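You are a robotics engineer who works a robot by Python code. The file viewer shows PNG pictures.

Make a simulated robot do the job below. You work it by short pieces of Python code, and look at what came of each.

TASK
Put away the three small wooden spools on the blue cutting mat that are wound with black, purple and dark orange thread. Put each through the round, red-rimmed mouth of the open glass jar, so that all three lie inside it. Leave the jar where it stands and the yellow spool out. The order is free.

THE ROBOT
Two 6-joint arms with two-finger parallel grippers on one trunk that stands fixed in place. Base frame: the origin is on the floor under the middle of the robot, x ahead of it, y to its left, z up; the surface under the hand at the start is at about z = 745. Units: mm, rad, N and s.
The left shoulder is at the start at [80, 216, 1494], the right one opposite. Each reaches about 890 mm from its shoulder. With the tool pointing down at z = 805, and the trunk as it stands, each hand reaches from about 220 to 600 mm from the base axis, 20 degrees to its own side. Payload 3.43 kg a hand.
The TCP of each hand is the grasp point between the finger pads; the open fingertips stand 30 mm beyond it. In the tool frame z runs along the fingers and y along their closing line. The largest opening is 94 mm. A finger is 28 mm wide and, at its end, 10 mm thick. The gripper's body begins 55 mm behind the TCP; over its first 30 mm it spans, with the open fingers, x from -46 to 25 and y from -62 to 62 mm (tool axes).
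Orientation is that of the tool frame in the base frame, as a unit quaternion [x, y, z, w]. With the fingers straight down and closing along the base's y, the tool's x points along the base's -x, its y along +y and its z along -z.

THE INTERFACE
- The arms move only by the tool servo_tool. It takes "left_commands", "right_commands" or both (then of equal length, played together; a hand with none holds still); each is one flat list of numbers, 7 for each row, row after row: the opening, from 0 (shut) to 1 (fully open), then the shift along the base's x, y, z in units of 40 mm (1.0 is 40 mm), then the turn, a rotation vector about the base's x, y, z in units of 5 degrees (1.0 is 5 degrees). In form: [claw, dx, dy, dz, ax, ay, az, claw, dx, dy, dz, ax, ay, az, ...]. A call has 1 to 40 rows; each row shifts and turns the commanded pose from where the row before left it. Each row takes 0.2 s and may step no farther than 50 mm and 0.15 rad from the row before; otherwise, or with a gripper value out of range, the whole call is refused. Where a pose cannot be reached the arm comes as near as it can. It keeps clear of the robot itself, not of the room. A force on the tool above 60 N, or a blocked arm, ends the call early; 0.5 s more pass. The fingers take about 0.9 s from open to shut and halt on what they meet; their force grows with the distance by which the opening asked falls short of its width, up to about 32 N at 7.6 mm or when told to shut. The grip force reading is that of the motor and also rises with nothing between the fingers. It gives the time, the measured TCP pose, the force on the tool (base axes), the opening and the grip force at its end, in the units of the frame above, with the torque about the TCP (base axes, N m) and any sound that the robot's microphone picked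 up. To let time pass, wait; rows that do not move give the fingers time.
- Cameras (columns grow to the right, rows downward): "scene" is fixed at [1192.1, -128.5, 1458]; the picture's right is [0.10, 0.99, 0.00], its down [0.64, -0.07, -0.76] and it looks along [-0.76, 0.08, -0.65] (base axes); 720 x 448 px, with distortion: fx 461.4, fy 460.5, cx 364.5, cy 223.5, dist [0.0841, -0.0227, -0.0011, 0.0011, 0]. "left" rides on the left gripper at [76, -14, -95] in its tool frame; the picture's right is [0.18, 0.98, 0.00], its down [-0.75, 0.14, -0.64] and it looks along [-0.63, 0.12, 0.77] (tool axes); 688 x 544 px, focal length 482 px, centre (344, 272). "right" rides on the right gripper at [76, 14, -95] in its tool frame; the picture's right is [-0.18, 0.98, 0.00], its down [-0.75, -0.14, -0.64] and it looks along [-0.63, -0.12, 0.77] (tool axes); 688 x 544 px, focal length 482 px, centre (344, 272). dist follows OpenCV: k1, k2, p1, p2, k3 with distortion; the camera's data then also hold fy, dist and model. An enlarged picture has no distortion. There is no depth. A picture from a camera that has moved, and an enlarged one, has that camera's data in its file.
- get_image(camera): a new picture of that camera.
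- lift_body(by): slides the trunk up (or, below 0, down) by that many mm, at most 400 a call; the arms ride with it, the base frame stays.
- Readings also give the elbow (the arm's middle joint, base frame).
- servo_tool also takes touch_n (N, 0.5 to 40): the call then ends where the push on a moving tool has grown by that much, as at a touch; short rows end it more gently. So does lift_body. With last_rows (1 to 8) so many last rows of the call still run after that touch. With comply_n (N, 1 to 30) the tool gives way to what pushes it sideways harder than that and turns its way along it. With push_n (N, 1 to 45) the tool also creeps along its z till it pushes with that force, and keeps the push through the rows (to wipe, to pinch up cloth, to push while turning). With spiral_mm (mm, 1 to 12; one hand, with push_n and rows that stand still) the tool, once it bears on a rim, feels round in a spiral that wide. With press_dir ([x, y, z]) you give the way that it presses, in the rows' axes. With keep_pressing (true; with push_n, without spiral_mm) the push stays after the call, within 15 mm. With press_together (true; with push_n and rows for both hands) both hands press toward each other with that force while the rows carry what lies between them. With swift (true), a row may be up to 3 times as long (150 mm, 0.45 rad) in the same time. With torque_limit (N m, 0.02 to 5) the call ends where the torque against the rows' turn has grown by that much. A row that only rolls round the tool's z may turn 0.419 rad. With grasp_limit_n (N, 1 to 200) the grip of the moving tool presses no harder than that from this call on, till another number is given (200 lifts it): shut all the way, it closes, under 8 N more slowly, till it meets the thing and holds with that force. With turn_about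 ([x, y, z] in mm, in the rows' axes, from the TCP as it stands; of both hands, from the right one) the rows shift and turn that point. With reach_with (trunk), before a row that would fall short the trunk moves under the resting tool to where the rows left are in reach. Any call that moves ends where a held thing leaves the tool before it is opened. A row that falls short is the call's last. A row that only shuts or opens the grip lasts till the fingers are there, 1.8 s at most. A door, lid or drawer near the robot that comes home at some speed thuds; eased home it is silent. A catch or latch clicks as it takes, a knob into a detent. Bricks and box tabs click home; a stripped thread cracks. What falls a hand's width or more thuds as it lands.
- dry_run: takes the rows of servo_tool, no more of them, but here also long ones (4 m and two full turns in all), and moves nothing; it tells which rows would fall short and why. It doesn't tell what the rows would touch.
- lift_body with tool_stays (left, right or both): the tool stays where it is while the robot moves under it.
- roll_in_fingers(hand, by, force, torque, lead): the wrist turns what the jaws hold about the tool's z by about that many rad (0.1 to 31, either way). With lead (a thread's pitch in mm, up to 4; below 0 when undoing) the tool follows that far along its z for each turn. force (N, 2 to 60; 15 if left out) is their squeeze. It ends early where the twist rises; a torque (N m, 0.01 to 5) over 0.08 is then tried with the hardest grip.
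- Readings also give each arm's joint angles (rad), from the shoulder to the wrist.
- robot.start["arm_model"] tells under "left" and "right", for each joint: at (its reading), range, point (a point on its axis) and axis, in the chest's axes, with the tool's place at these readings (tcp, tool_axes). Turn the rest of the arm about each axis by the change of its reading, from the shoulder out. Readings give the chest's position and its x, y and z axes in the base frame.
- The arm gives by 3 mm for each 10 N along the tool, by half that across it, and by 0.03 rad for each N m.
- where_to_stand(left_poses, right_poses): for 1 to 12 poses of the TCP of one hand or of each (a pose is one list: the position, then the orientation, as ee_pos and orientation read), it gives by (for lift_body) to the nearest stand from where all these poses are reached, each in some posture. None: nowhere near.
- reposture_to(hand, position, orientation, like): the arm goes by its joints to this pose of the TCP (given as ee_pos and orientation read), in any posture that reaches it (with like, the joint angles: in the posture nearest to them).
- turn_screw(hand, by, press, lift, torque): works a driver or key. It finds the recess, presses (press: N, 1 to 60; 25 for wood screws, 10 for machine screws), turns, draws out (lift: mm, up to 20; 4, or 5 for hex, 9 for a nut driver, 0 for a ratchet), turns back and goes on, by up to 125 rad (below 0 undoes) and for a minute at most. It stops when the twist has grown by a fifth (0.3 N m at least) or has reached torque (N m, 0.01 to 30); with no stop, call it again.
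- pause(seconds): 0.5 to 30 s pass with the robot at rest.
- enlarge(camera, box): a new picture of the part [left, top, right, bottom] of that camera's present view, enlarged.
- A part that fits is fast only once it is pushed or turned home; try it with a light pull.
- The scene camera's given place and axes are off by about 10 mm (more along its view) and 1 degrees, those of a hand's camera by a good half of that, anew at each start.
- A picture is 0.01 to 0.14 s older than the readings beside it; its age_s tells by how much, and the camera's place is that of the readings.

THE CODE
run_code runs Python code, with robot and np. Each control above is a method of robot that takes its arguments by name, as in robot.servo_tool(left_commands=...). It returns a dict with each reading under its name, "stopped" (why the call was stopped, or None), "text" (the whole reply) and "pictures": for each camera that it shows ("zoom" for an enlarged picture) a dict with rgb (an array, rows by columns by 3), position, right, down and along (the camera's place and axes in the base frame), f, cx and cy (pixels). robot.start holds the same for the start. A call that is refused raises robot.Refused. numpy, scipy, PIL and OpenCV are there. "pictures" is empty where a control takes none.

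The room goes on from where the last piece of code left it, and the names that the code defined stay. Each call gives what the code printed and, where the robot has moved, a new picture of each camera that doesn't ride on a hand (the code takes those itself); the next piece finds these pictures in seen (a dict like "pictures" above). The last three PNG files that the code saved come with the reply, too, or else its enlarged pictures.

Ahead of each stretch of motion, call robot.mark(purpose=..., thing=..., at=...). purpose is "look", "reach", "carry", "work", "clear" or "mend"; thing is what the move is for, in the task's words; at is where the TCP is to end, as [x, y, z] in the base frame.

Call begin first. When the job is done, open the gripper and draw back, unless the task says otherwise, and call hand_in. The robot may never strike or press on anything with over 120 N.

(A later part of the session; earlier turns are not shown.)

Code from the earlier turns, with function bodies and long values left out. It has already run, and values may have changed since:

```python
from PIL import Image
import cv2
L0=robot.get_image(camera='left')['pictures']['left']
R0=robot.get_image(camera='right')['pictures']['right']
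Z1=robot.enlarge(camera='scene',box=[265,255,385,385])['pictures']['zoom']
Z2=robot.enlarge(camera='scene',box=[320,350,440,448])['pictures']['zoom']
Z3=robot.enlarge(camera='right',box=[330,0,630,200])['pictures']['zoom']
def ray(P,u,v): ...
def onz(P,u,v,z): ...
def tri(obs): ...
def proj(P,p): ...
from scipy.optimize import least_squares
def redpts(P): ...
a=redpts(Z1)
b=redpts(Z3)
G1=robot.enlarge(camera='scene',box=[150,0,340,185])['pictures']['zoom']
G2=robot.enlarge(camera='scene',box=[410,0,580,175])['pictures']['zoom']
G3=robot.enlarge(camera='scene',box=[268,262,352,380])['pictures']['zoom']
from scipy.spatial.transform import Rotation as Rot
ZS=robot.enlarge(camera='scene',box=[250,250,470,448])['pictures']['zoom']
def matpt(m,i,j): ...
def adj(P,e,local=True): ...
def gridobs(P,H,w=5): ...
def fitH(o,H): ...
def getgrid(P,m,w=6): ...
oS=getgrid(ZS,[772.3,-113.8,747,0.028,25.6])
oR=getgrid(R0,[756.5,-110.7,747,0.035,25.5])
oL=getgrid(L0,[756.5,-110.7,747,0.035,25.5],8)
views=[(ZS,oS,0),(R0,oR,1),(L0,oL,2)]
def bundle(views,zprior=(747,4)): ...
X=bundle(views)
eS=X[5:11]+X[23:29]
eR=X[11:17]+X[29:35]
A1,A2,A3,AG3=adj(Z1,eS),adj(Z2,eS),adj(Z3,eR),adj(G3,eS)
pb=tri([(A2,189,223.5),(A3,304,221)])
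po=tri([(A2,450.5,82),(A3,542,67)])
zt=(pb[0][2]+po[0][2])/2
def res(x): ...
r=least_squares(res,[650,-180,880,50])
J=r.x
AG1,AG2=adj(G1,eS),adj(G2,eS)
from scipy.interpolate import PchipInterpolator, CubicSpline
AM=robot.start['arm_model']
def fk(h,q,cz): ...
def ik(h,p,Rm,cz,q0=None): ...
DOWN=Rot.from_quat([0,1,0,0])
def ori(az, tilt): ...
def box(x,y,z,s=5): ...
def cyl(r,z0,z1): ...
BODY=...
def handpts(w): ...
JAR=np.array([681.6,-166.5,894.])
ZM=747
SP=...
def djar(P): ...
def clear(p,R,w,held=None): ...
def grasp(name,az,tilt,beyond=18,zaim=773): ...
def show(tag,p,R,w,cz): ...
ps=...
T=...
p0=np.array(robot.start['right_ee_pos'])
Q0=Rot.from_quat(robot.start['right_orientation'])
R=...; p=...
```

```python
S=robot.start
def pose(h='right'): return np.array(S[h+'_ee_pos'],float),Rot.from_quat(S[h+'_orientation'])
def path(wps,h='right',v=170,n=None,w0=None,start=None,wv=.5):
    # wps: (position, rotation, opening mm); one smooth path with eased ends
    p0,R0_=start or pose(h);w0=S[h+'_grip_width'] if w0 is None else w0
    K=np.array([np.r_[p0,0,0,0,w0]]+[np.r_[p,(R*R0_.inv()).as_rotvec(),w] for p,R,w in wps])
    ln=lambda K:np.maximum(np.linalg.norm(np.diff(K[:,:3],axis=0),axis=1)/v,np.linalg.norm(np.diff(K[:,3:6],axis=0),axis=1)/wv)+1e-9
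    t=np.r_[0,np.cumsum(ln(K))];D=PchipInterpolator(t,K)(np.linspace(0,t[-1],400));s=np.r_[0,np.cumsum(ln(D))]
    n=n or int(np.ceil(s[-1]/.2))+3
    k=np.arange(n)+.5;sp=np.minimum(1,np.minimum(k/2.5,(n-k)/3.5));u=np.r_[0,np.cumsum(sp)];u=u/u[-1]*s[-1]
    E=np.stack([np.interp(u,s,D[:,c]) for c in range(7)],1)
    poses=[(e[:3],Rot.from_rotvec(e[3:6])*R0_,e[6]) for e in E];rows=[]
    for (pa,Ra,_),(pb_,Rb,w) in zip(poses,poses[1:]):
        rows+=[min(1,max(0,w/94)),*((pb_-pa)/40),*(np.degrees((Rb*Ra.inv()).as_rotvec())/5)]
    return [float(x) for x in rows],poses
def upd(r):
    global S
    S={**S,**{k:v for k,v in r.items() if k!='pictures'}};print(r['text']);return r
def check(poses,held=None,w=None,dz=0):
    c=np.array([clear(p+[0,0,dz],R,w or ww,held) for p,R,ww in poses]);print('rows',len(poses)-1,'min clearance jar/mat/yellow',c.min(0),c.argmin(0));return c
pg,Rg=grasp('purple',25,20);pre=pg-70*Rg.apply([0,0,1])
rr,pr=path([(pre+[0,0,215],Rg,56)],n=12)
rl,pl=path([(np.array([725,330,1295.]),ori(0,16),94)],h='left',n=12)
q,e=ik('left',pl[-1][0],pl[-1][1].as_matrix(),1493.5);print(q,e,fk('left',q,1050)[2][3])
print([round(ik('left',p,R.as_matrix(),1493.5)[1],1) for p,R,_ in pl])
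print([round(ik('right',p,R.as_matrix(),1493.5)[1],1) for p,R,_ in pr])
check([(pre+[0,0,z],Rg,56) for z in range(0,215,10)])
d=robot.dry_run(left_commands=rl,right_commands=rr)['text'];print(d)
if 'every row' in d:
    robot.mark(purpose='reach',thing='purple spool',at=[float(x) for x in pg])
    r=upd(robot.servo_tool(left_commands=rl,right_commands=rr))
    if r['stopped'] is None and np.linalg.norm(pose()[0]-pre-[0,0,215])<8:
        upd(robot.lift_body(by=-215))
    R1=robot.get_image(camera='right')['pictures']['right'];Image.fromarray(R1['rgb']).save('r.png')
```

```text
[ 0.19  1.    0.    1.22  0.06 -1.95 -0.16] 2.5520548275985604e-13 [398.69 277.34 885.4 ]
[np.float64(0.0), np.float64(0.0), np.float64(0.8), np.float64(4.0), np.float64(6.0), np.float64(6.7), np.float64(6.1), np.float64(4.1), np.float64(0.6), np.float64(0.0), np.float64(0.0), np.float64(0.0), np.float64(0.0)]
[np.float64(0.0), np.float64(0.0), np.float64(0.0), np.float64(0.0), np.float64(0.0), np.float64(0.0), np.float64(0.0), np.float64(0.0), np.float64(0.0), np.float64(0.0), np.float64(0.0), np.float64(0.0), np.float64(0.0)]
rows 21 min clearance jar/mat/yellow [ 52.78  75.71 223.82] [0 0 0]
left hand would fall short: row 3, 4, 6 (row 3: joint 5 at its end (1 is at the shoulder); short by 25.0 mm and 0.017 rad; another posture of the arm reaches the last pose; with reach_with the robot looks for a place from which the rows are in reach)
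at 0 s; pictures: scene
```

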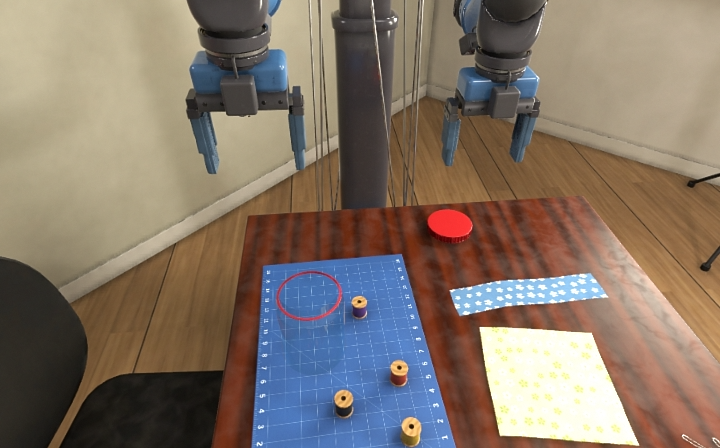

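```python
rl,pl=path([(np.array([700,215,1180.]),ori(0,11),94),(np.array([745,330,1295.]),ori(0,20),94)],h='left',n=12)
print([ik('left',p,R.as_matrix(),1493.5)[0][5].round(2) for p,R,_ in pl])
d=robot.dry_run(left_commands=rl,right_commands=rr)['text'];print(d)
if 'every row' in d:
    robot.mark(purpose='reach',thing='purple spool',at=[float(x) for x in pg])
    r=upd(robot.servo_tool(left_commands=rl,right_commands=rr))
    if r['stopped'] is None and np.linalg.norm(pose()[0]-pre-[0,0,215])<8:
        upd(robot.lift_body(by=-215))
    R1=robot.get_image(camera='right')['pictures']['right'];Image.fromarray(R1['rgb']).save('r.png')
```

```text
[np.float64(-2.0), np.float64(-1.99), np.float64(-1.97), np.float64(-1.93), np.float64(-1.9), np.float64(-1.88), np.float64(-1.86), np.float64(-1.85), np.float64(-1.85), np.float64(-1.85), np.float64(-1.85), np.float64(-1.85), np.float64(-1.85)]
every row is in reach
t: 2.9
left_ee_pos: [745.3, 332.0, 1295.1]
left_orientation: [0.0, 0.985, -0.001, 0.171]
left_wrist_force: [0.4, 0.3, 0.2]
left_ft_torque: [-0.01, 0.03, 0.02]
left_grip_width: 94.0
left_grip_force: 0.1
left_joint angles: [0.194, 1.012, 0.0, 1.18, 0.072, -1.854, -0.162]
left_elbow: [399.0, 278.4, 1330.4]
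right_ee_pos: [581.4, -67.1, 1069.5]
right_orientation: [0.212, 0.962, -0.037, 0.17]
right_wrist_force: [0.1, 0.4, 0.0]
right_ft_torque: [0.0, -0.04, -0.04]
right_grip_width: 55.5
right_grip_force: 0.0
right_joint angles: [-0.386, 0.372, 0.0, 1.613, -0.255, -1.735, 0.747]
right_elbow: [236.7, -151.6, 1170.6]
left joints allow a turn about the tool's z of: [2.793, -3.142]
right joints allow a turn about the tool's z of: [2.269, -3.665]
trunk travel left (down, up): [-825.0, 15.0]
chest position: [0.3, -0.3, 1493.5]
chest axes: [[1.0, 0.0, -0.0004], [0.0, 1.0, -0.0001], [0.0004, 0.0001, 1.0]]
t: 6.1
left_ee_pos: [745.0, 330.9, 1082.2]
left_orientation: [0.0, 0.985, -0.002, 0.172]
left_wrist_force: [-0.3, 0.0, 0.0]
left_ft_torque: [-0.04, -0.01, 0.0]
left_grip_width: 94.0
left_grip_force: 0.1
left_joint angles: [0.194, 1.014, 0.0, 1.182, 0.07, -1.855, -0.161]
left_elbow: [401.7, 275.2, 1119.3]
right_ee_pos: [582.5, -68.0, 856.5]
right_orientation: [0.212, 0.962, -0.037, 0.17]
right_wrist_force: [0.0, 0.0, 0.7]
right_ft_torque: [0.0, 0.03, 0.01]
right_grip_width: 55.5
right_grip_force: 0.0
right_joint angles: [-0.386, 0.374, 0.0, 1.611, -0.255, -1.735, 0.747]
right_elbow: [234.6, -156.0, 953.9]
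trunk travel left (down, up): [-610.0, 230.0]
chest position: [-0.5, -0.7, 1278.6]
chest axes: [[1.0, 0.0, 0.0001], [0.0, 1.0, 0.0], [-0.0001, 0.0, 1.0]]
at 6 s; pictures: scene, r.png
```

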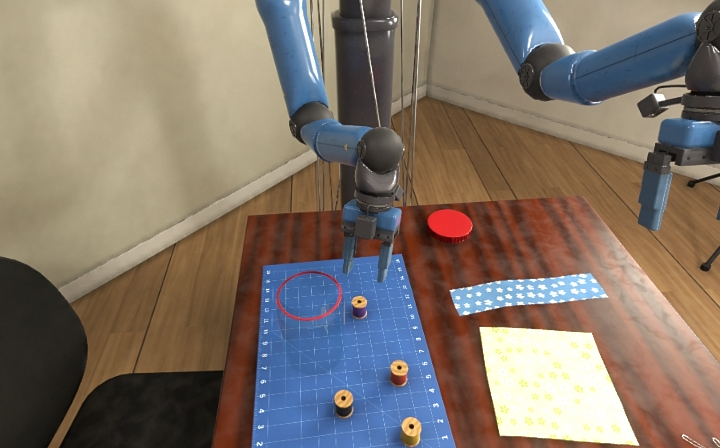

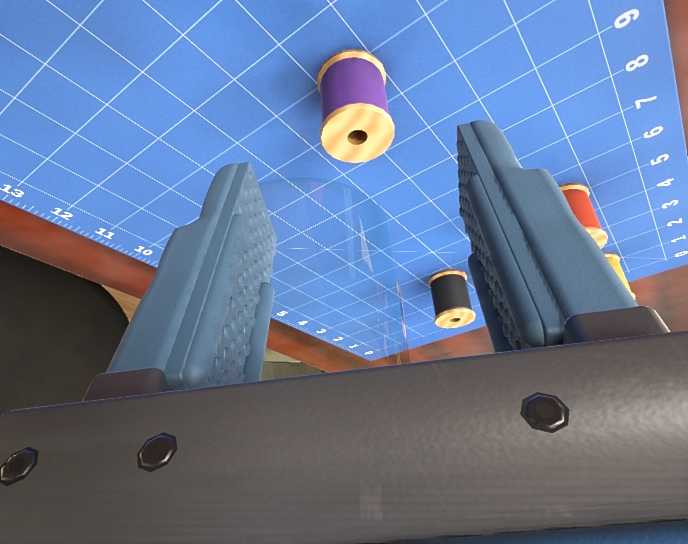

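```python
def grid2(P,e,m,imin=5,imax=16,w=7):
    ij=np.array([[2,2],[2,8],[6,2],[6,8]],float)
    H=cv2.findHomography(ij,proj(adj(P,e),matpt(m,ij[:,0],ij[:,1])))[0]
    for ww in (w,4,3):
        o=gridobs(P,H,ww);o=o[(o[:,0]>=imin)&(o[:,0]<=imax)];H,f=fitH(o,H)
    o=o[abs(f)<.6];print(len(o),len(f),np.median(abs(f)));return o
o1=grid2(R1,X[11:17],X[:5]);views.append((R1,o1,1))
def remeasure():
    global X,eS,eR,A1,A2,A3,zt,J
    X=bundle(views)
    eS=X[5:11]+X[23:29];eR=X[11:17]+X[29:35]
    A1,A2,A3=adj(Z1,eS),adj(Z2,eS),adj(Z3,eR)
    pb=tri([(A2,189,223.5),(A3,304,221)])[0];po=tri([(A2,450.5,82),(A3,542,67)])[0];zt=(pb[2]+po[2])/2
    out={'black':pb,'orange':po,'purple':onz(A1,479,162.5,zt),'yellow':onz(A2,505.5,351.5,zt)}
    J=least_squares(res,[650,-180,880,50]).x;print(out,J);return out
M=remeasure()
B1=adj(R1,X[11:17]+X[41:47])
print(tri([(A1,479,162.5),(B1,357.5,137)]),onz(R1,357.5,137,zt),onz(adj(R1,X[11:17]),357.5,137,zt))
G4=robot.enlarge(camera='scene',box=[320,225,420,325])['pictures']['zoom']
def overlay(P,e,name,w=None,sc=2):
    p,R=pose();w=w or S['right_grip_width'];im=cv2.resize(P['rgb'],None,fx=sc,fy=sc,interpolation=cv2.INTER_CUBIC);A=adj(P,e)
    for s in(-1,1):
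        for x in(-14,14):
            for y in(w/2,w/2+10):
                u=(proj(A,p+R.apply([x,s*y,30]))+.5)*sc-.5;cv2.circle(im,tuple(int(round(t)) for t in u),3,(255,0,0),-1)
    Image.fromarray(im).save(name)
overlay(G4,eS,'z0.png');overlay(R1,X[11:17],'z1.png')
```

```text
129 129 0.0845426983225938
mat [ 757.7  -117.15  747.39    0.02   25.49] [1.96 1.84 2.13 0.   0.1 ] cost 150.3257169645304
[-8.23  0.87 14.18] [ 0.59  0.18 -0.27]
[-5.29  2.56  0.72] [-0.07 -0.08  0.01]
[ 2.05  3.63 -5.84] [-0.02  0.05 -0.22]
{'black': array([ 799.21, -124.87,  781.75]), 'orange': array([755.18, -30.55, 781.75]), 'purple': array([609.69, -82.37, 781.75]), 'yellow': array([852.58, -28.81, 781.75])} [ 681.98 -168.96  893.11   49.48]
(array([609.42, -82.56, 781.55]), [np.float64(0.22838319326945924), np.float64(0.2283831932694516)]) [609.22 -75.94 781.75] [609.1  -82.56 781.75]
at 6 s; pictures: z0.png, z1.png
```

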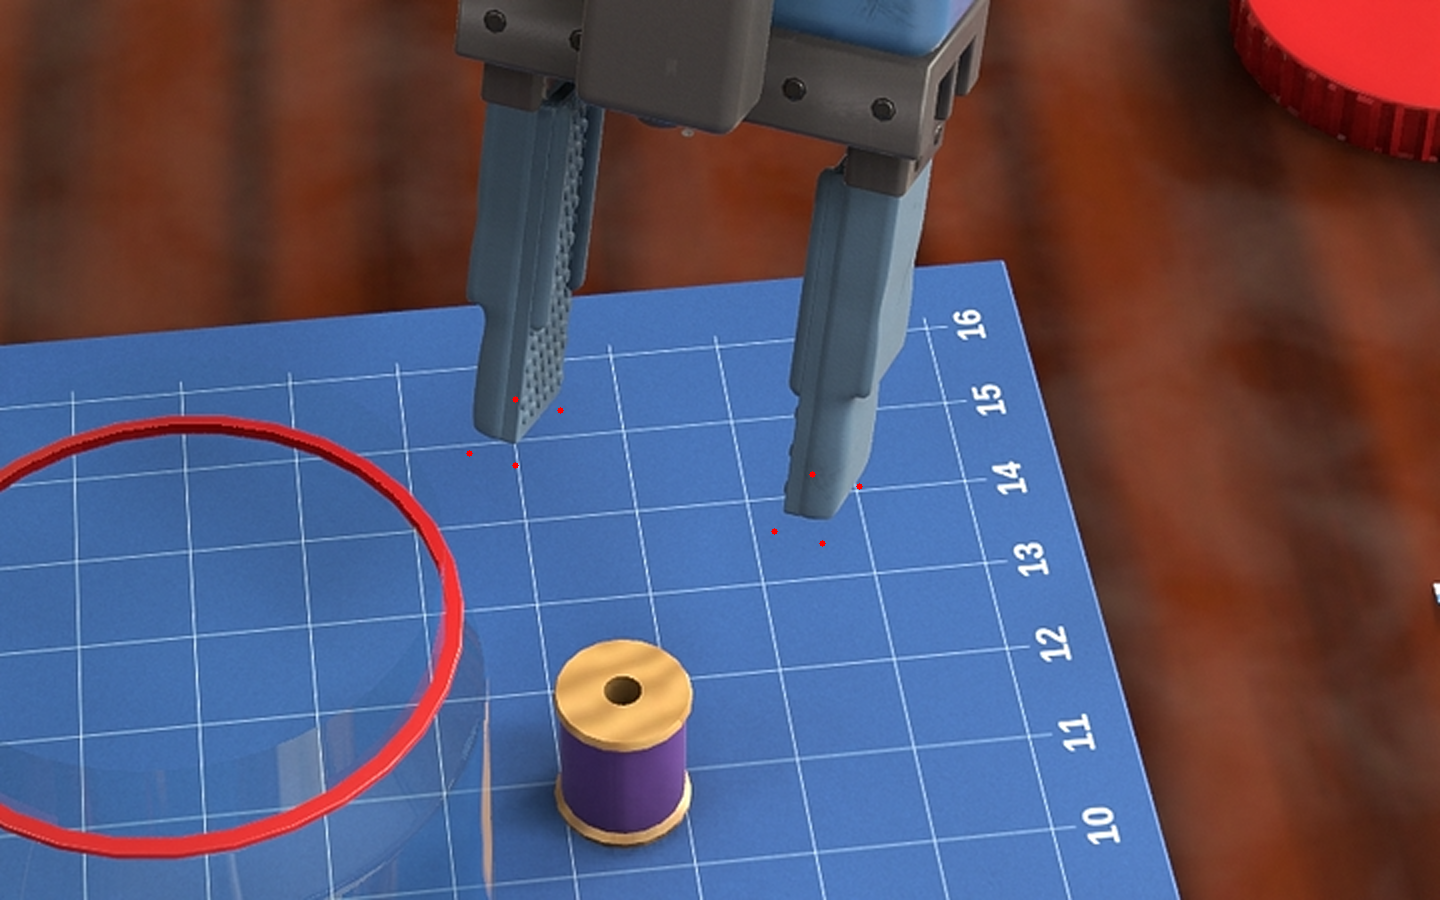

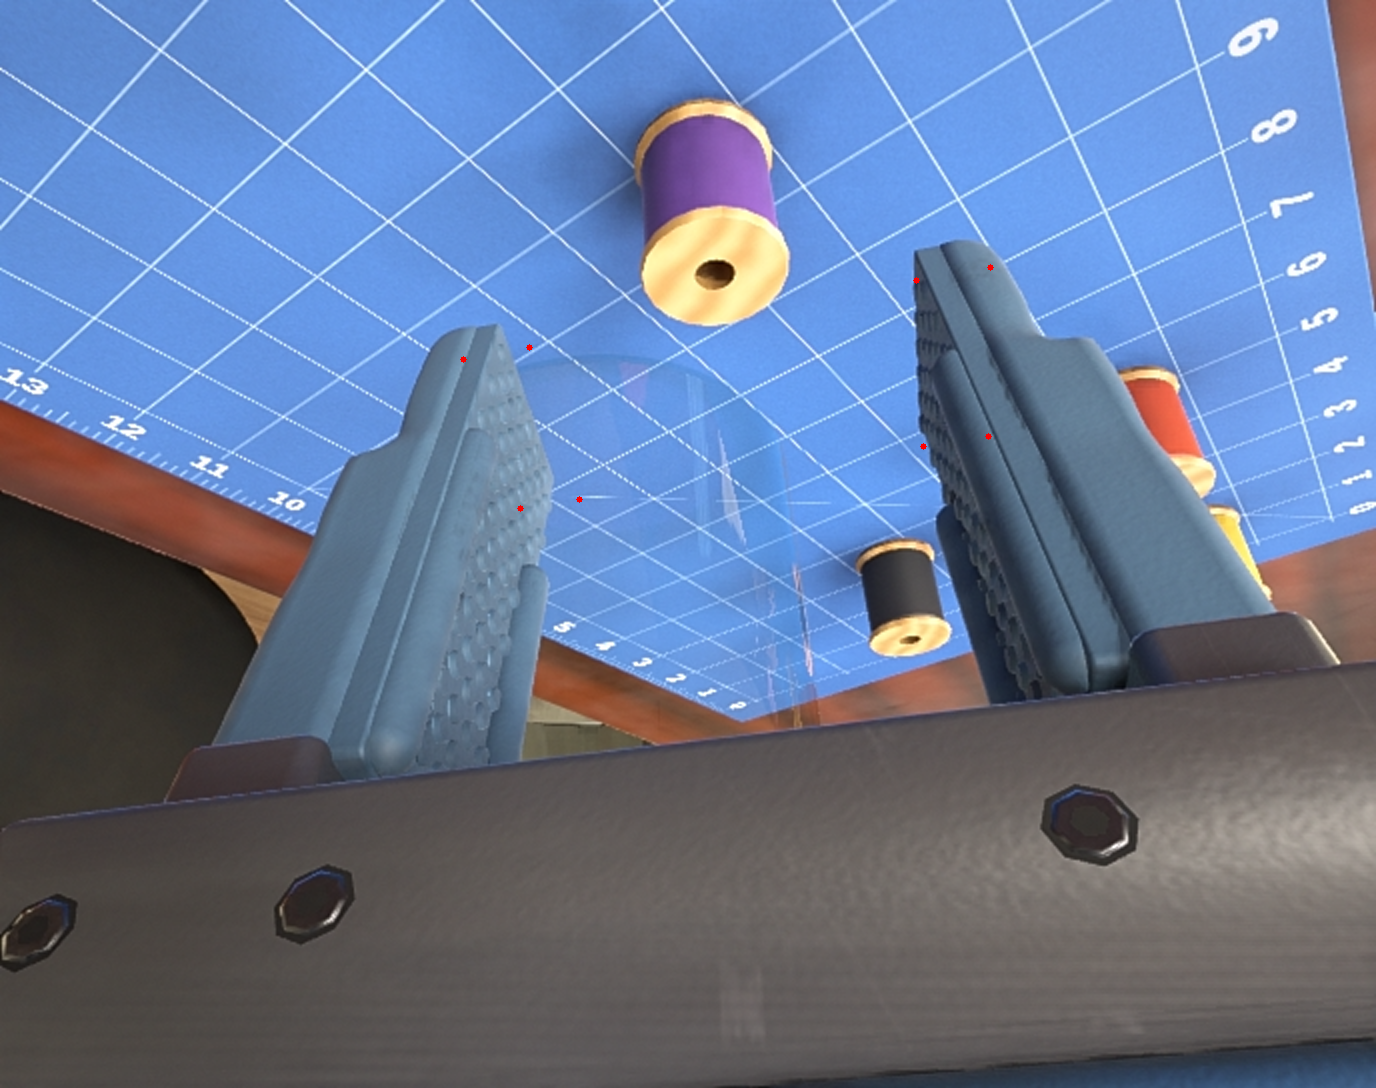

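```python
st=robot.start
P_r0=(np.array(st['right_ee_pos']),Rot.from_quat(st['right_orientation']),94);P_l0=(np.array(st['left_ee_pos']),Rot.from_quat(st['left_orientation']),94);P_r1=(*pose(),55.5)
h=lambda u,v:((u+.5)/2-.5,(v+.5)/2-.5)
tips=[(R1,1,P_r1,[(-1,1,*h(497,324)),(-1,-1,*h(551,474)),(1,1,*h(915,251)),(1,-1,*h(920,425))],1.5),
(G4,0,P_r1,[(-1,-1,*h(515,443)),(-1,1,*h(562,387)),(1,-1,*h(785,513))],2),
(G1,0,P_r0,[(-1,-1,*h(575,843)),(-1,1,*h(590,790)),(1,-1,*h(967,822))],2),
(G2,0,P_l0,[(-1,-1,*h(507,849)),(1,-1,*h(832,831)),(1,1,*h(800,785))],2),
(R0,1,P_r0,[(-1,1,186,174),(-1,-1,219,250),(1,1,531,114),(1,-1,527,203)],2),
(L0,2,P_l0,[(-1,1,181,116),(-1,-1,184,205),(1,1,507,177),(1,-1,475,250)],2)]
def bundle(views,zprior=(747,4)):
    nv=len(views)
    def f(x,pr=False):
        m=x[:5];out=[]
        for k,(P,o,c) in enumerate(views):
            ev=x[23+6*k:29+6*k]
            Q=adj(P,x[5+6*c:11+6*c]+ev)
            out.append(((proj(Q,matpt(m,o[:,0],o[:,1]))-o[:,2:4])*o[:,4:]).sum(1)/.25)
            out.append(ev/np.array([.6]*3+[.002]*3)*(100 if c==0 else 1))
        out.append(x[5:11]/np.array([6,6,12,.012,.012,.012]))
        for c in(1,2): out.append(x[5+6*c:11+6*c]/np.array([3.5,3.5,6,.007,.007,.007]))
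        out.append([(m[2]-zprior[0])/zprior[1]]);g=x[-3:];out.append(g/np.array([1,2,.7]))
        for P,c,(p,R,w),obs,sd in tips:
            Q=adj(P,x[5+6*c:11+6*c]);o=np.array(obs)
            e=proj(Q,p+R.apply(np.c_[o[:,1]*(14+g[0]),o[:,0]*(w/2+g[1]),np.full(len(o),30+g[2])]))-o[:,2:]
            out.append(e.ravel()/sd)
            if pr:print(e.ravel())
        return np.concatenate(out)
    r=least_squares(f,np.r_[760,-111,747,.03,25.4,np.zeros(21+6*nv)],x_scale='jac');f(r.x,True)
    sd=np.sqrt(np.diag(np.linalg.inv(r.jac.T@r.jac)))
    print('mat',r.x[:5],sd[:5],'cost',r.cost,r.x[-3:])
    for c in range(3): print(r.x[5+6*c:8+6*c],np.degrees(r.x[8+6*c:11+6*c]))
    return r.x
M=remeasure()
```

```text
[3.   0.78 2.48 3.88 1.37 1.34 1.79 0.34]
[-0.5   1.14 -1.54  2.75 -1.07  0.78]
[-0.04 -0.91  0.32 -4.33  0.73 -0.04]
[-0.49  0.45  0.35  1.06  0.25 -0.73]
[-3.6  -2.19 -2.74 -2.29 -2.07 -2.21 -3.68 -2.03]
[ 0.14  0.9  -1.12 -3.6   1.06  0.02 -0.26 -1.02]
mat [ 761.4  -117.31  747.99    0.03   25.38] [0.47 0.41 0.82 0.   0.04] cost 127.53672450611921 [-0.22  1.   -0.59]
[-6.2   3.85 14.66] [ 0.6  -0.02 -0.45]
[-3.74  5.21  4.96] [-0.1   0.11 -0.17]
[-0.83  3.27 -2.95] [-0.02  0.21 -0.41]
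{'black': array([ 802.74, -124.78,  782.21]), 'orange': array([758.48, -31.1 , 782.19]), 'purple': array([613.92, -83.37, 782.2 ]), 'yellow': array([855.43, -28.94, 782.2 ])} [ 686.27 -169.13  893.08   49.23]
at 6 s; pictures: none, as the robot has not moved
```

```python
for k in SP: SP[k]=M[k][:2]
JAR=np.array([686.2,-169.1,895.]);ZM=748
pg,Rg=grasp('purple',25,20,18,774)
rows,ps=path([(pg,Rg,55.5)],v=100);check(ps)
robot.mark(purpose='reach',thing='purple spool',at=[float(x) for x in pg])
upd(robot.servo_tool(right_commands=rows+[0,0,0,0,0,0,0],grasp_limit_n=15))
def snap(name='r.png'):
    P=robot.get_image(camera='right')['pictures']['right'];Image.fromarray(P['rgb']).save(name);return P
def zoom(box,name='z.png'):
    P=robot.enlarge(camera='scene',box=box)['pictures']['zoom'];Image.fromarray(P['rgb']).save(name);return P
R2=snap();z=zoom([290,240,410,350])
```

```text
rows 7 min clearance jar/mat/yellow [ 29.     9.94 197.52] [7 7 7]
t: 10.2
left_ee_pos: [744.5, 330.6, 1079.6]
left_orientation: [0.0, 0.985, -0.002, 0.171]
left_wrist_force: [0.5, 0.6, 0.3]
left_ft_torque: [-0.02, 0.01, 0.0]
left_grip_width: 94.0
left_grip_force: 0.0
left_joint angles: [0.194, 1.014, 0.0, 1.18, 0.072, -1.854, -0.161]
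left_elbow: [401.7, 275.2, 1119.3]
right_ee_pos: [607.3, -80.1, 790.4]
right_orientation: [0.217, 0.961, -0.038, 0.167]
right_wrist_force: [-0.6, -0.5, 0.6]
right_ft_torque: [0.01, -0.01, 0.02]
right_grip_width: 27.7
right_grip_force: 15.9
right_joint angles: [-0.342, 0.396, 0.0, 1.368, -0.243, -1.515, 0.768]
right_elbow: [243.8, -156.7, 960.6]
right joints allow a turn about the tool's z of: [2.094, -3.665]
trunk travel left (down, up): [-610.0, 230.0]
chest position: [-0.0, -0.6, 1278.6]
chest axes: [[1.0, 0.0, -0.0003], [0.0, 1.0, -0.0001], [0.0003, 0.0001, 1.0]]
at 10 s; pictures: scene, r.png, z.png
```

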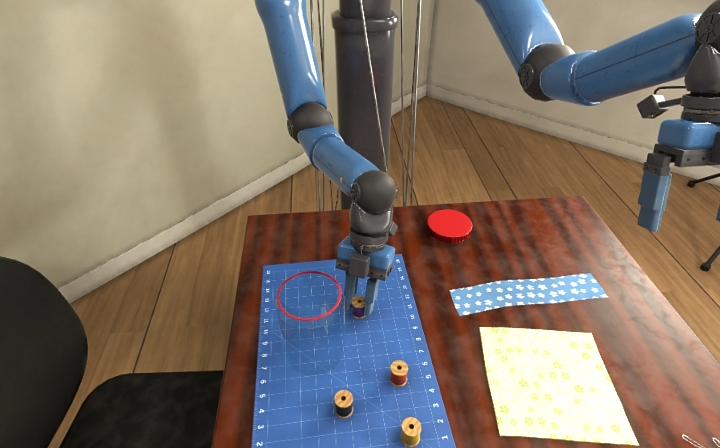

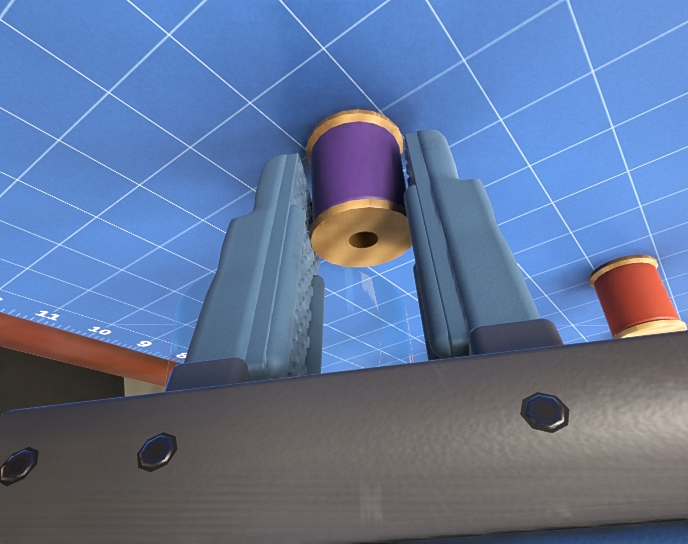

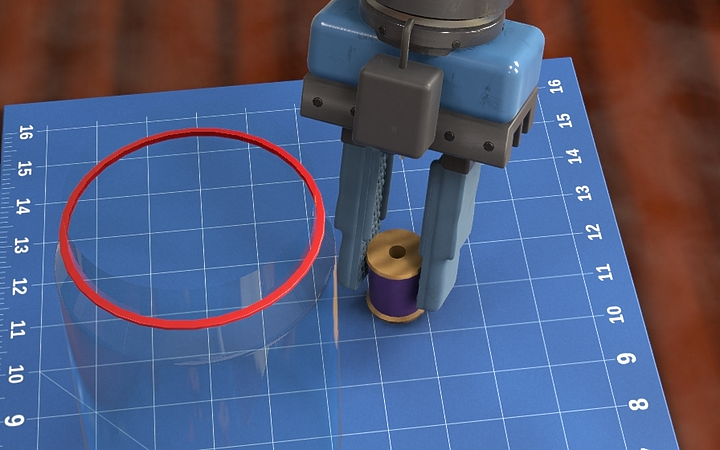

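```python
def heldpts(name):
    p,R=pose();return R.inv().apply(cyl(14.3,748,782.3)+np.r_[SP[name],0]-p)
def ikcheck(ps,cz=None):
    cz=cz or S['chest position'][2];q=np.array(S['right_joint angles']);o=[]
    for p,R,_ in ps:
        q,e=ik('right',p,R.as_matrix(),cz,q);o.append([q[3],q[5],e])
    o=np.array(o);print('elbow min %.2f wrist min %.2f err %.1f'%(o[:,0].min(),o[:,1].min(),o[:,2].max()))
def upd(r):
    global S
    S={**S,**{k:v for k,v in r.items() if k!='pictures'}}
    print('stopped:',r['stopped']);print('\n'.join(l for l in r['text'].split('\n') if not l.startswith(('left_or','left_f','left_g','left_j','left j','chest axes','right joints'))));return r
H=heldpts('purple');p,R=pose()
tgt=np.r_[JAR[:2],852]
rows,ps=path([(p+[0,0,110],ori(22,17),0),(np.array([625,-98,960.]),ori(18,13),0),(np.array([662,-142,972.]),ori(13,8),0),(np.array([684,-168,945.]),ori(10,3),0),(np.r_[JAR[:2],900],ori(10,0),0),(tgt,ori(10,0),0)],w0=0,v=150)
c=check(ps,H,28);print(c[:,0]);ikcheck(ps)
d=robot.dry_run(right_commands=rows)['text'];print(d)
if 'every row' in d and c[:,0].min()>9:
    robot.mark(purpose='carry',thing='purple spool',at=[float(x) for x in tgt])
    upd(robot.servo_tool(right_commands=rows))
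    R3=snap();z=zoom([255,235,375,385])
```

```text
rows 16 min clearance jar/mat/yellow [ 11.    0.  182.9] [16  0 16]
[33.06 33.05 32.83 33.02 33.08 33.17 34.05 36.02 28.47 31.07 32.   27.16
 19.09 14.8  14.8  14.8  11.  ]
elbow min 0.88 wrist min -2.01 err 0.8
every row is in reach
stopped: None
t: 13.8
left_ee_pos: [743.0, 331.9, 1082.0]
left_wrist_force: [0.2, 0.0, 0.3]
left_elbow: [401.7, 275.2, 1119.3]
right_ee_pos: [685.9, -169.2, 855.8]
right_orientation: [0.083, 0.997, 0.0, 0.005]
right_wrist_force: [-1.3, -0.3, 9.6]
right_ft_torque: [0.06, 0.1, -0.01]
right_grip_width: 27.7
right_grip_force: 15.4
right_joint angles: [-0.079, 0.808, 0.0, 0.894, -0.003, -1.691, 0.243]
right_elbow: [366.7, -193.7, 1057.9]
trunk travel left (down, up): [-610.0, 230.0]
chest position: [-1.7, -0.5, 1278.9]
at 14 s; pictures: scene, r.png, z.png
```

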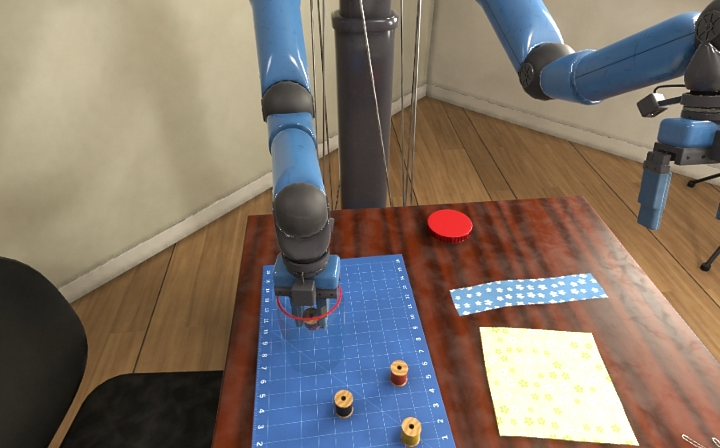

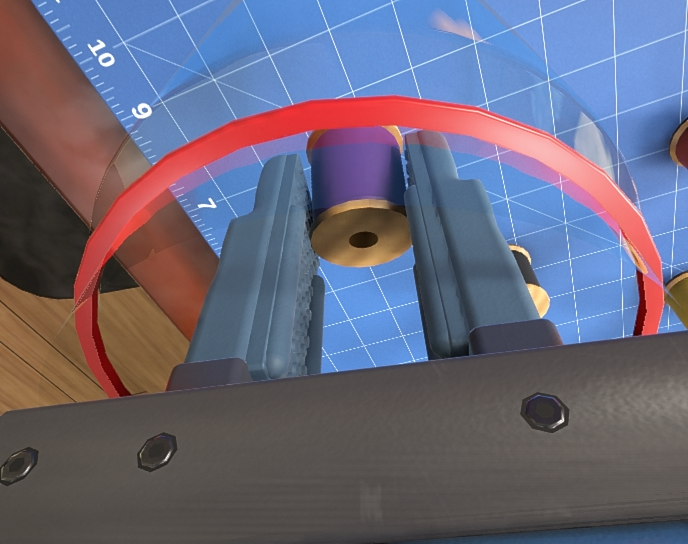

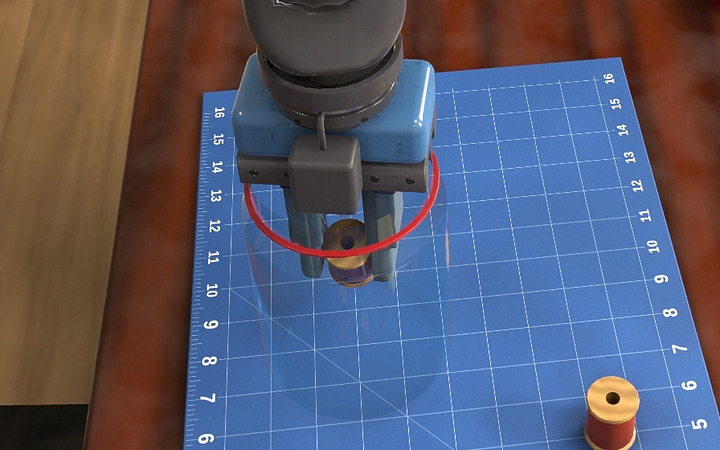

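```python
AG1=adj(G1,eS);AG4=adj(G4,eS)
def local(P,pp):
    p,R,_=pp;Q=dict(P);Q['position']=R.inv().apply(P['position']-p)
    for k in('right','down','along'):Q[k]=R.inv().apply(P[k])
    return Q
print('rail corner +y',tri([(local(AG1,P_r0),*h(927,524)),(local(AG4,P_r1),*h(916,158)),(local(adj(G2,eS),P_l0),*h(911,577))]))
print('rail corner -y',tri([(local(AG1,P_r0),*h(494,543)),(local(AG4,P_r1),*h(457,55)),(local(adj(G2,eS),P_l0),*h(559,591))]))
z=zoom([265,255,385,385]);A=adj(z,eS);u,v=redpts(z)
pts=np.array([onz(A,uu,vv,J[2]) for uu,vv in zip(u,v)])
print('rim now',least_squares(lambda x:np.hypot(*(pts[:,:2]-x).T)-J[3],J[:2]).x,J)
z=zoom([275,255,350,335])
```

```text
rail corner +y (array([-24.76,  46.69, -56.35]), [np.float64(0.4426981379506858), np.float64(0.6716368640094195), np.float64(0.24425582172795363)])
rail corner -y (array([-23.42, -47.1 , -55.37]), [np.float64(0.7471525475387636), np.float64(0.5220817878089596), np.float64(0.3051772304537802)])
rim now [ 686.44 -169.33] [ 686.27 -169.13  893.08   49.23]
at 14 s; pictures: z.png
```

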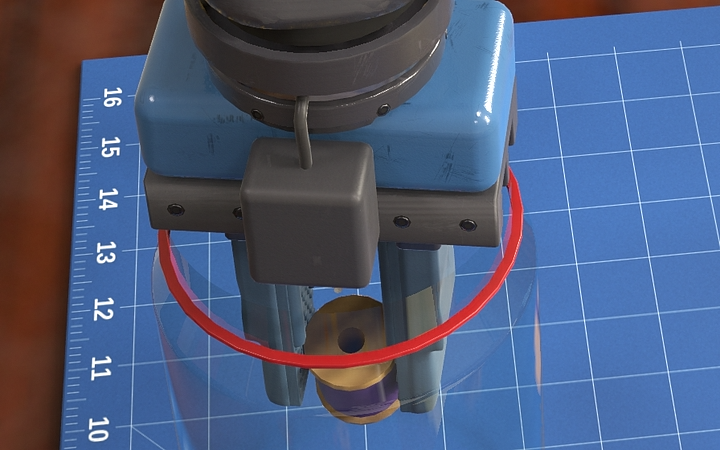

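```python
r=robot.get_image(camera='right');print(r['text']);print(r.keys());print(r['pictures']['right']['position'],R3['position'])
Image.fromarray(r['pictures']['right']['rgb']).save('r.png')
```

```text
taken
dict_keys(['stopped', 'text', 'taken', 'pictures'])
[ 612.1 -141.9  948.8] [ 612.1 -141.9  948.8]
at 14 s; pictures: r.png
```

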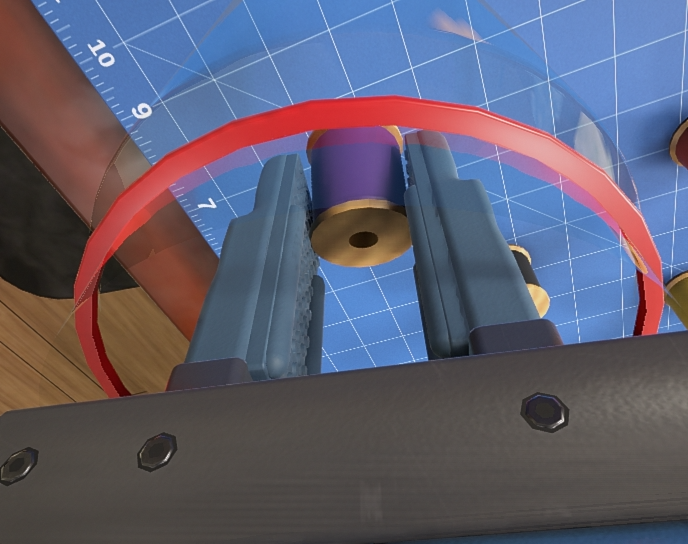

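```python
upd(robot.pause(seconds=0.5));R3b=snap()
```

```text
stopped: None
t: 14.3
left_ee_pos: [743.3, 331.9, 1081.7]
left_wrist_force: [-0.4, -0.1, -0.6]
left_mean force: [0.46, -0.05, -0.07]
left_elbow: [401.7, 275.2, 1119.3]
right_ee_pos: [686.0, -169.2, 855.9]
right_orientation: [0.083, 0.997, 0.0, 0.006]
right_wrist_force: [-2.1, -1.9, 9.9]
right_mean force: [-1.94, -0.45, 10.32]
right_ft_torque: [0.06, 0.11, 0.02]
right_grip_width: 27.7
right_grip_force: 15.3
right_joint angles: [-0.079, 0.806, 0.0, 0.897, -0.003, -1.693, 0.244]
right_elbow: [365.5, -193.0, 1056.6]
trunk travel left (down, up): [-610.0, 230.0]
chest position: [-1.3, -0.5, 1278.7]
at 14 s; pictures: scene, r.png
```

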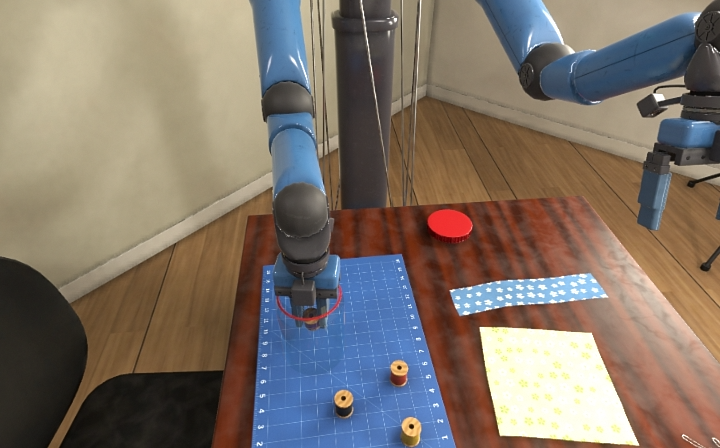

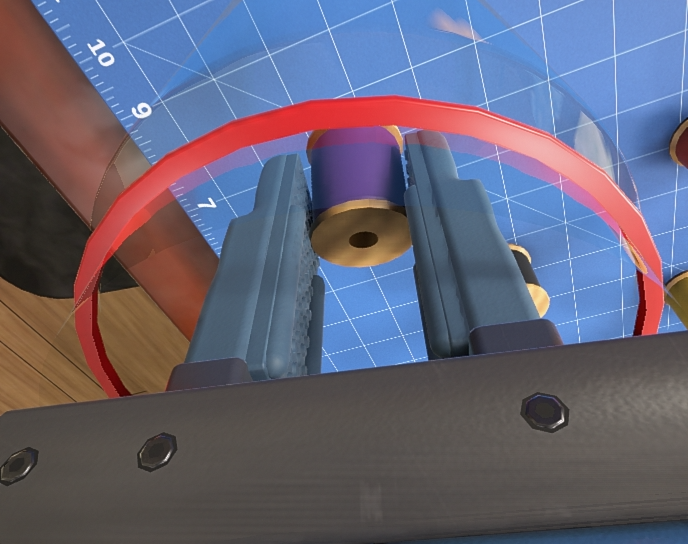

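```python
robot.mark(purpose='clear',thing='purple spool',at=[686,-169,861])
w=39/94
upd(robot.servo_tool(right_commands=[w,0,0,.2,0,0,0]+[w,0,0,0,0,0,0]*2))
R4=snap();z=zoom([265,255,385,385])
```

```text
stopped: None
t: 15.1
left_ee_pos: [745.4, 332.3, 1080.6]
left_wrist_force: [0.8, 0.0, 0.7]
left_mean force: [-0.33, 0.2, -0.2]
left_elbow: [401.7, 275.2, 1119.3]
right_ee_pos: [685.6, -168.7, 859.1]
right_orientation: [0.083, 0.997, 0.0, 0.001]
right_wrist_force: [0.4, -0.1, -0.1]
right_mean force: [0.09, -0.05, 0.27]
right_ft_torque: [-0.02, 0.0, 0.01]
right_grip_width: 39.1
right_grip_force: 0.2
right_joint angles: [-0.079, 0.808, 0.0, 0.906, -0.002, -1.71, 0.243]
right_elbow: [365.7, -194.0, 1055.3]
trunk travel left (down, up): [-610.0, 230.0]
chest position: [1.0, -1.0, 1278.4]
at 16 s; pictures: scene, r.png, z.png
```

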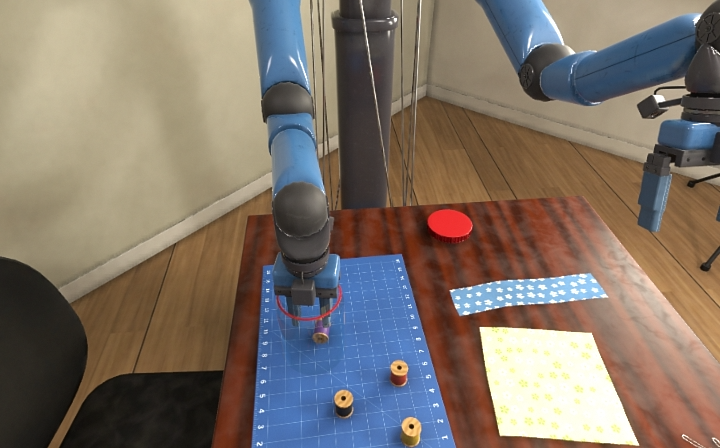

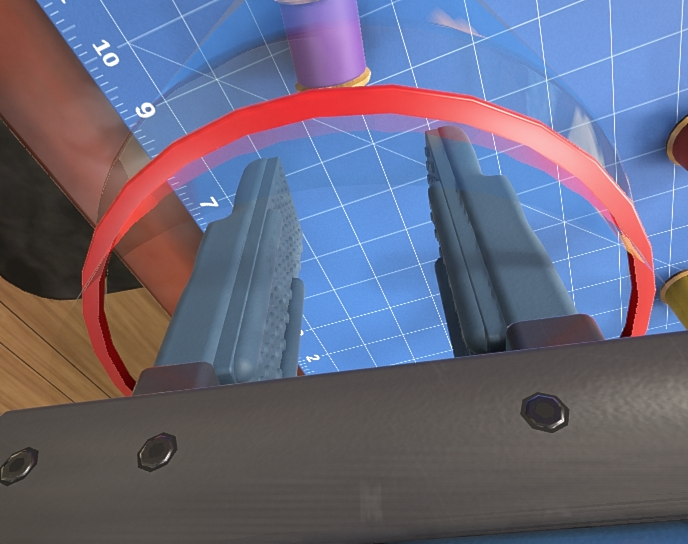

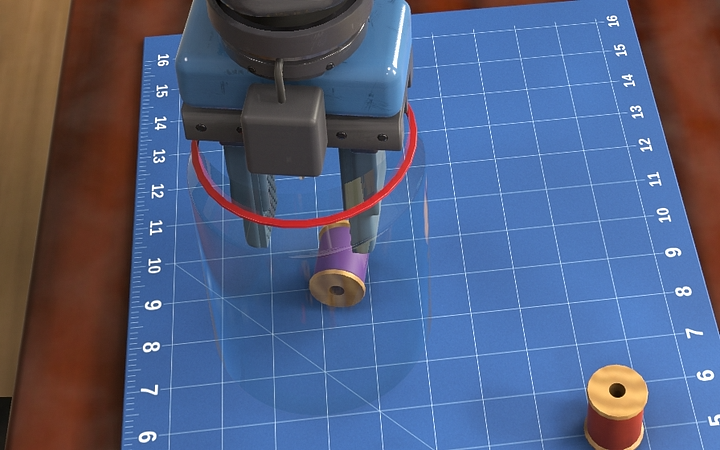

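```python
B=adj(R4,X[11:17]);im=cv2.resize(R4['rgb'],None,fx=2,fy=2,interpolation=cv2.INTER_CUBIC)
for rr_,zz,col in[(47.5,895,(255,255,0)),(51,895,(0,255,0))]:
    for t in np.linspace(0,6.28,120):
        u=proj(B,[JAR[0]+rr_*np.cos(t),JAR[1]+rr_*np.sin(t),zz])*2;cv2.circle(im,(int(u[0]),int(u[1])),2,col,-1)
Image.fromarray(im).save('z0.png')
z=zoom([600,60,720,240],'z1.png')
pg,Rg=grasp('orange',3,35,18,774);pre=pg-60*Rg.apply([0,0,1])+[8,0,0]
p,R=pose()
rows,ps=path([(p+[0,0,45],R,39),(p+[1,2,80],ori(10,2),39),(np.array([697,-125,958.]),ori(8,10),42),(np.array([707,-55,935.]),ori(5,22),54),(np.array([710,-30,880.]),ori(3,32),56),(pre,Rg,56)],v=150)
c=check(ps);print(c[:,0]);ikcheck(ps);print(clear(pg,Rg,56));show('orange',pg,Rg,56,1278.5)
print(robot.dry_run(right_commands=rows)['text'])
```

```text
rows 14 min clearance jar/mat/yellow [  9.18  57.29 101.11] [ 0 14 14]
[ 9.18  9.19  9.22 13.77 17.69 27.4  35.05 24.81 22.61 33.62 39.39 41.6
 38.16 35.55 35.2 ]
elbow min 0.91 wrist min -1.91 err 0.0
(np.float64(34.59398018650455), np.float64(8.14010535961745), np.float64(66.86544624925781))
orange 1278.5 [748.17 -30.56 788.74] q [-0.33  0.75  0.    0.67 -0.29 -0.87  0.51] err 0.0 clear [34.59  8.14 66.87] forearm 121 elbow [ 339.04 -125.91 1039.22]
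every row is in reach
at 16 s; pictures: scene, z0.png, z1.png
```

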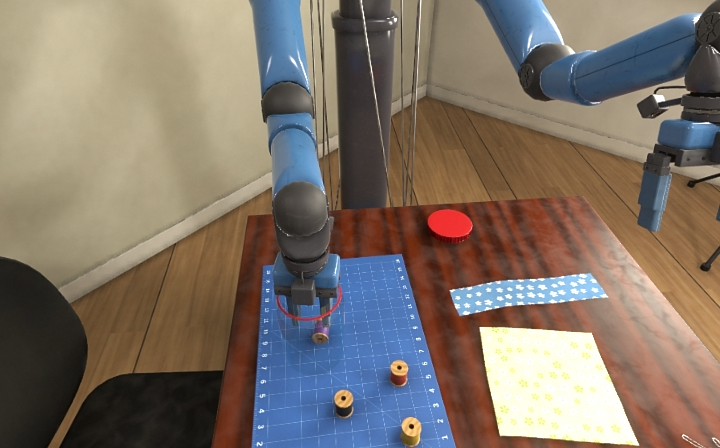

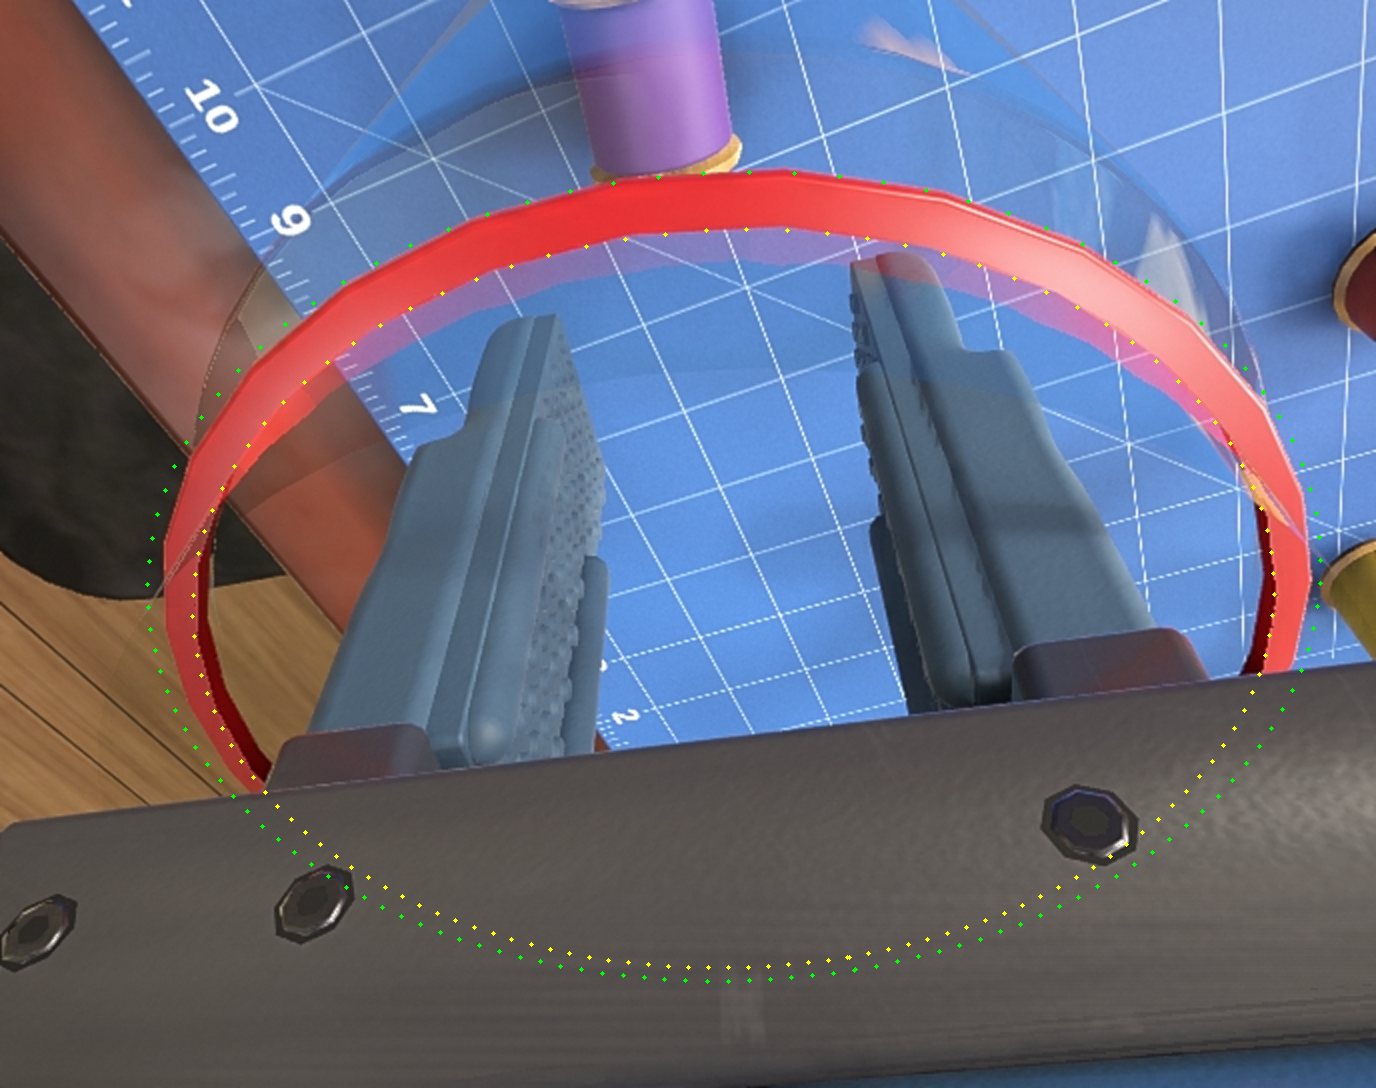

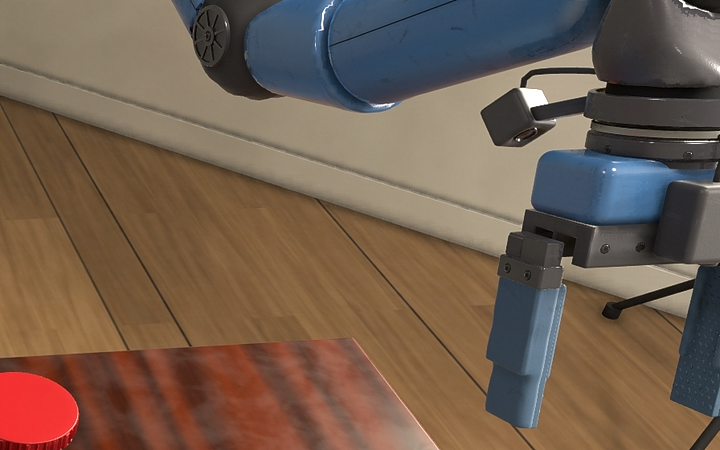

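```python
def djar(P):
    r=np.hypot(P[:,0]-JAR[0],P[:,1]-JAR[1]);z=P[:,2]
    d=lambda r0,r1,z0,z1:np.hypot(np.maximum(0,np.maximum(r0-r,r-r1)),np.maximum(0,np.maximum(z0-z,z-z1)))
    return np.minimum(d(47,51,867,911),d(51,56,ZM,880))
p,R=pose()
rows,ps=path([(p+[0,0,50],R,39),(p+[1,1,92],ori(10,2),39),(np.array([697,-122,972.]),ori(8,10),42),(np.array([707,-52,945.]),ori(5,22),54),(np.array([712,-28,885.]),ori(3,32),56),(pre,Rg,56)],v=150)
c=check(ps);print(c[:,0]);ikcheck(ps)
d=robot.dry_run(right_commands=rows)['text'];print(d)
if 'every row' in d and c[:,0].min()>8:
    robot.mark(purpose='reach',thing='dark orange spool',at=[float(x) for x in pg])
    upd(robot.servo_tool(right_commands=rows))
    R5=snap();z=zoom([265,255,465,420])
    print(proj(adj(R5,X[11:17]),np.r_[SP['orange'],782.2]))
```

```text
rows 15 min clearance jar/mat/yellow [  2.19  57.29 101.11] [ 0 15 15]
[ 2.19  7.78  9.21  9.24 13.59 19.9  28.78 27.25 18.88 27.86 38.5  43.6
 41.62 38.67 35.73 35.2 ]
elbow min 0.91 wrist min -1.94 err 0.0
every row is in reach
at 16 s; pictures: scene
```

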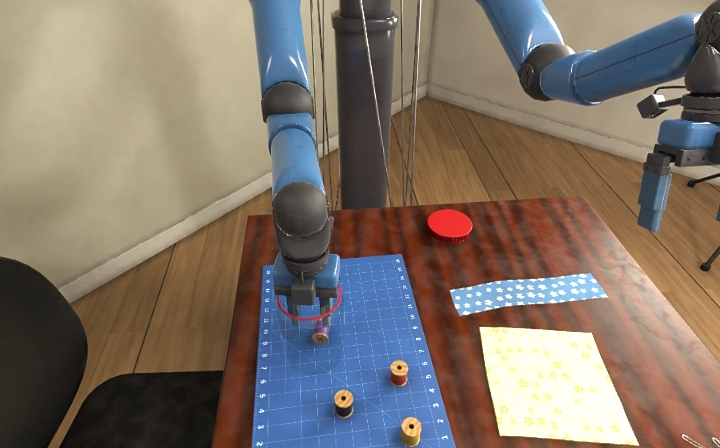

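```python
robot.mark(purpose='reach',thing='dark orange spool',at=[float(x) for x in pg])
upd(robot.servo_tool(right_commands=rows))
R5=snap();z=zoom([265,255,465,420])
print(proj(adj(R5,X[11:17]),np.r_[SP['orange'],782.2]),pre)
```

```text
stopped: None
t: 19.2
left_ee_pos: [744.5, 331.7, 1079.1]
left_wrist_force: [0.2, -0.1, 0.6]
left_elbow: [401.7, 275.2, 1119.3]
right_ee_pos: [721.6, -28.7, 837.8]
right_orientation: [0.028, 0.953, -0.008, 0.301]
right_wrist_force: [1.3, 0.8, 0.6]
right_ft_torque: [-0.02, -0.03, 0.0]
right_grip_width: 57.1
right_grip_force: 0.0
right_joint angles: [-0.353, 0.613, 0.0, 1.08, -0.251, -1.136, 0.452]
right_elbow: [302.6, -131.8, 1002.6]
trunk travel left (down, up): [-610.0, 230.0]
chest position: [0.6, 0.6, 1279.0]
[350.97 129.2 ] [721.8  -28.76 837.89]
at 19 s; pictures: scene, r.png, z.png
```

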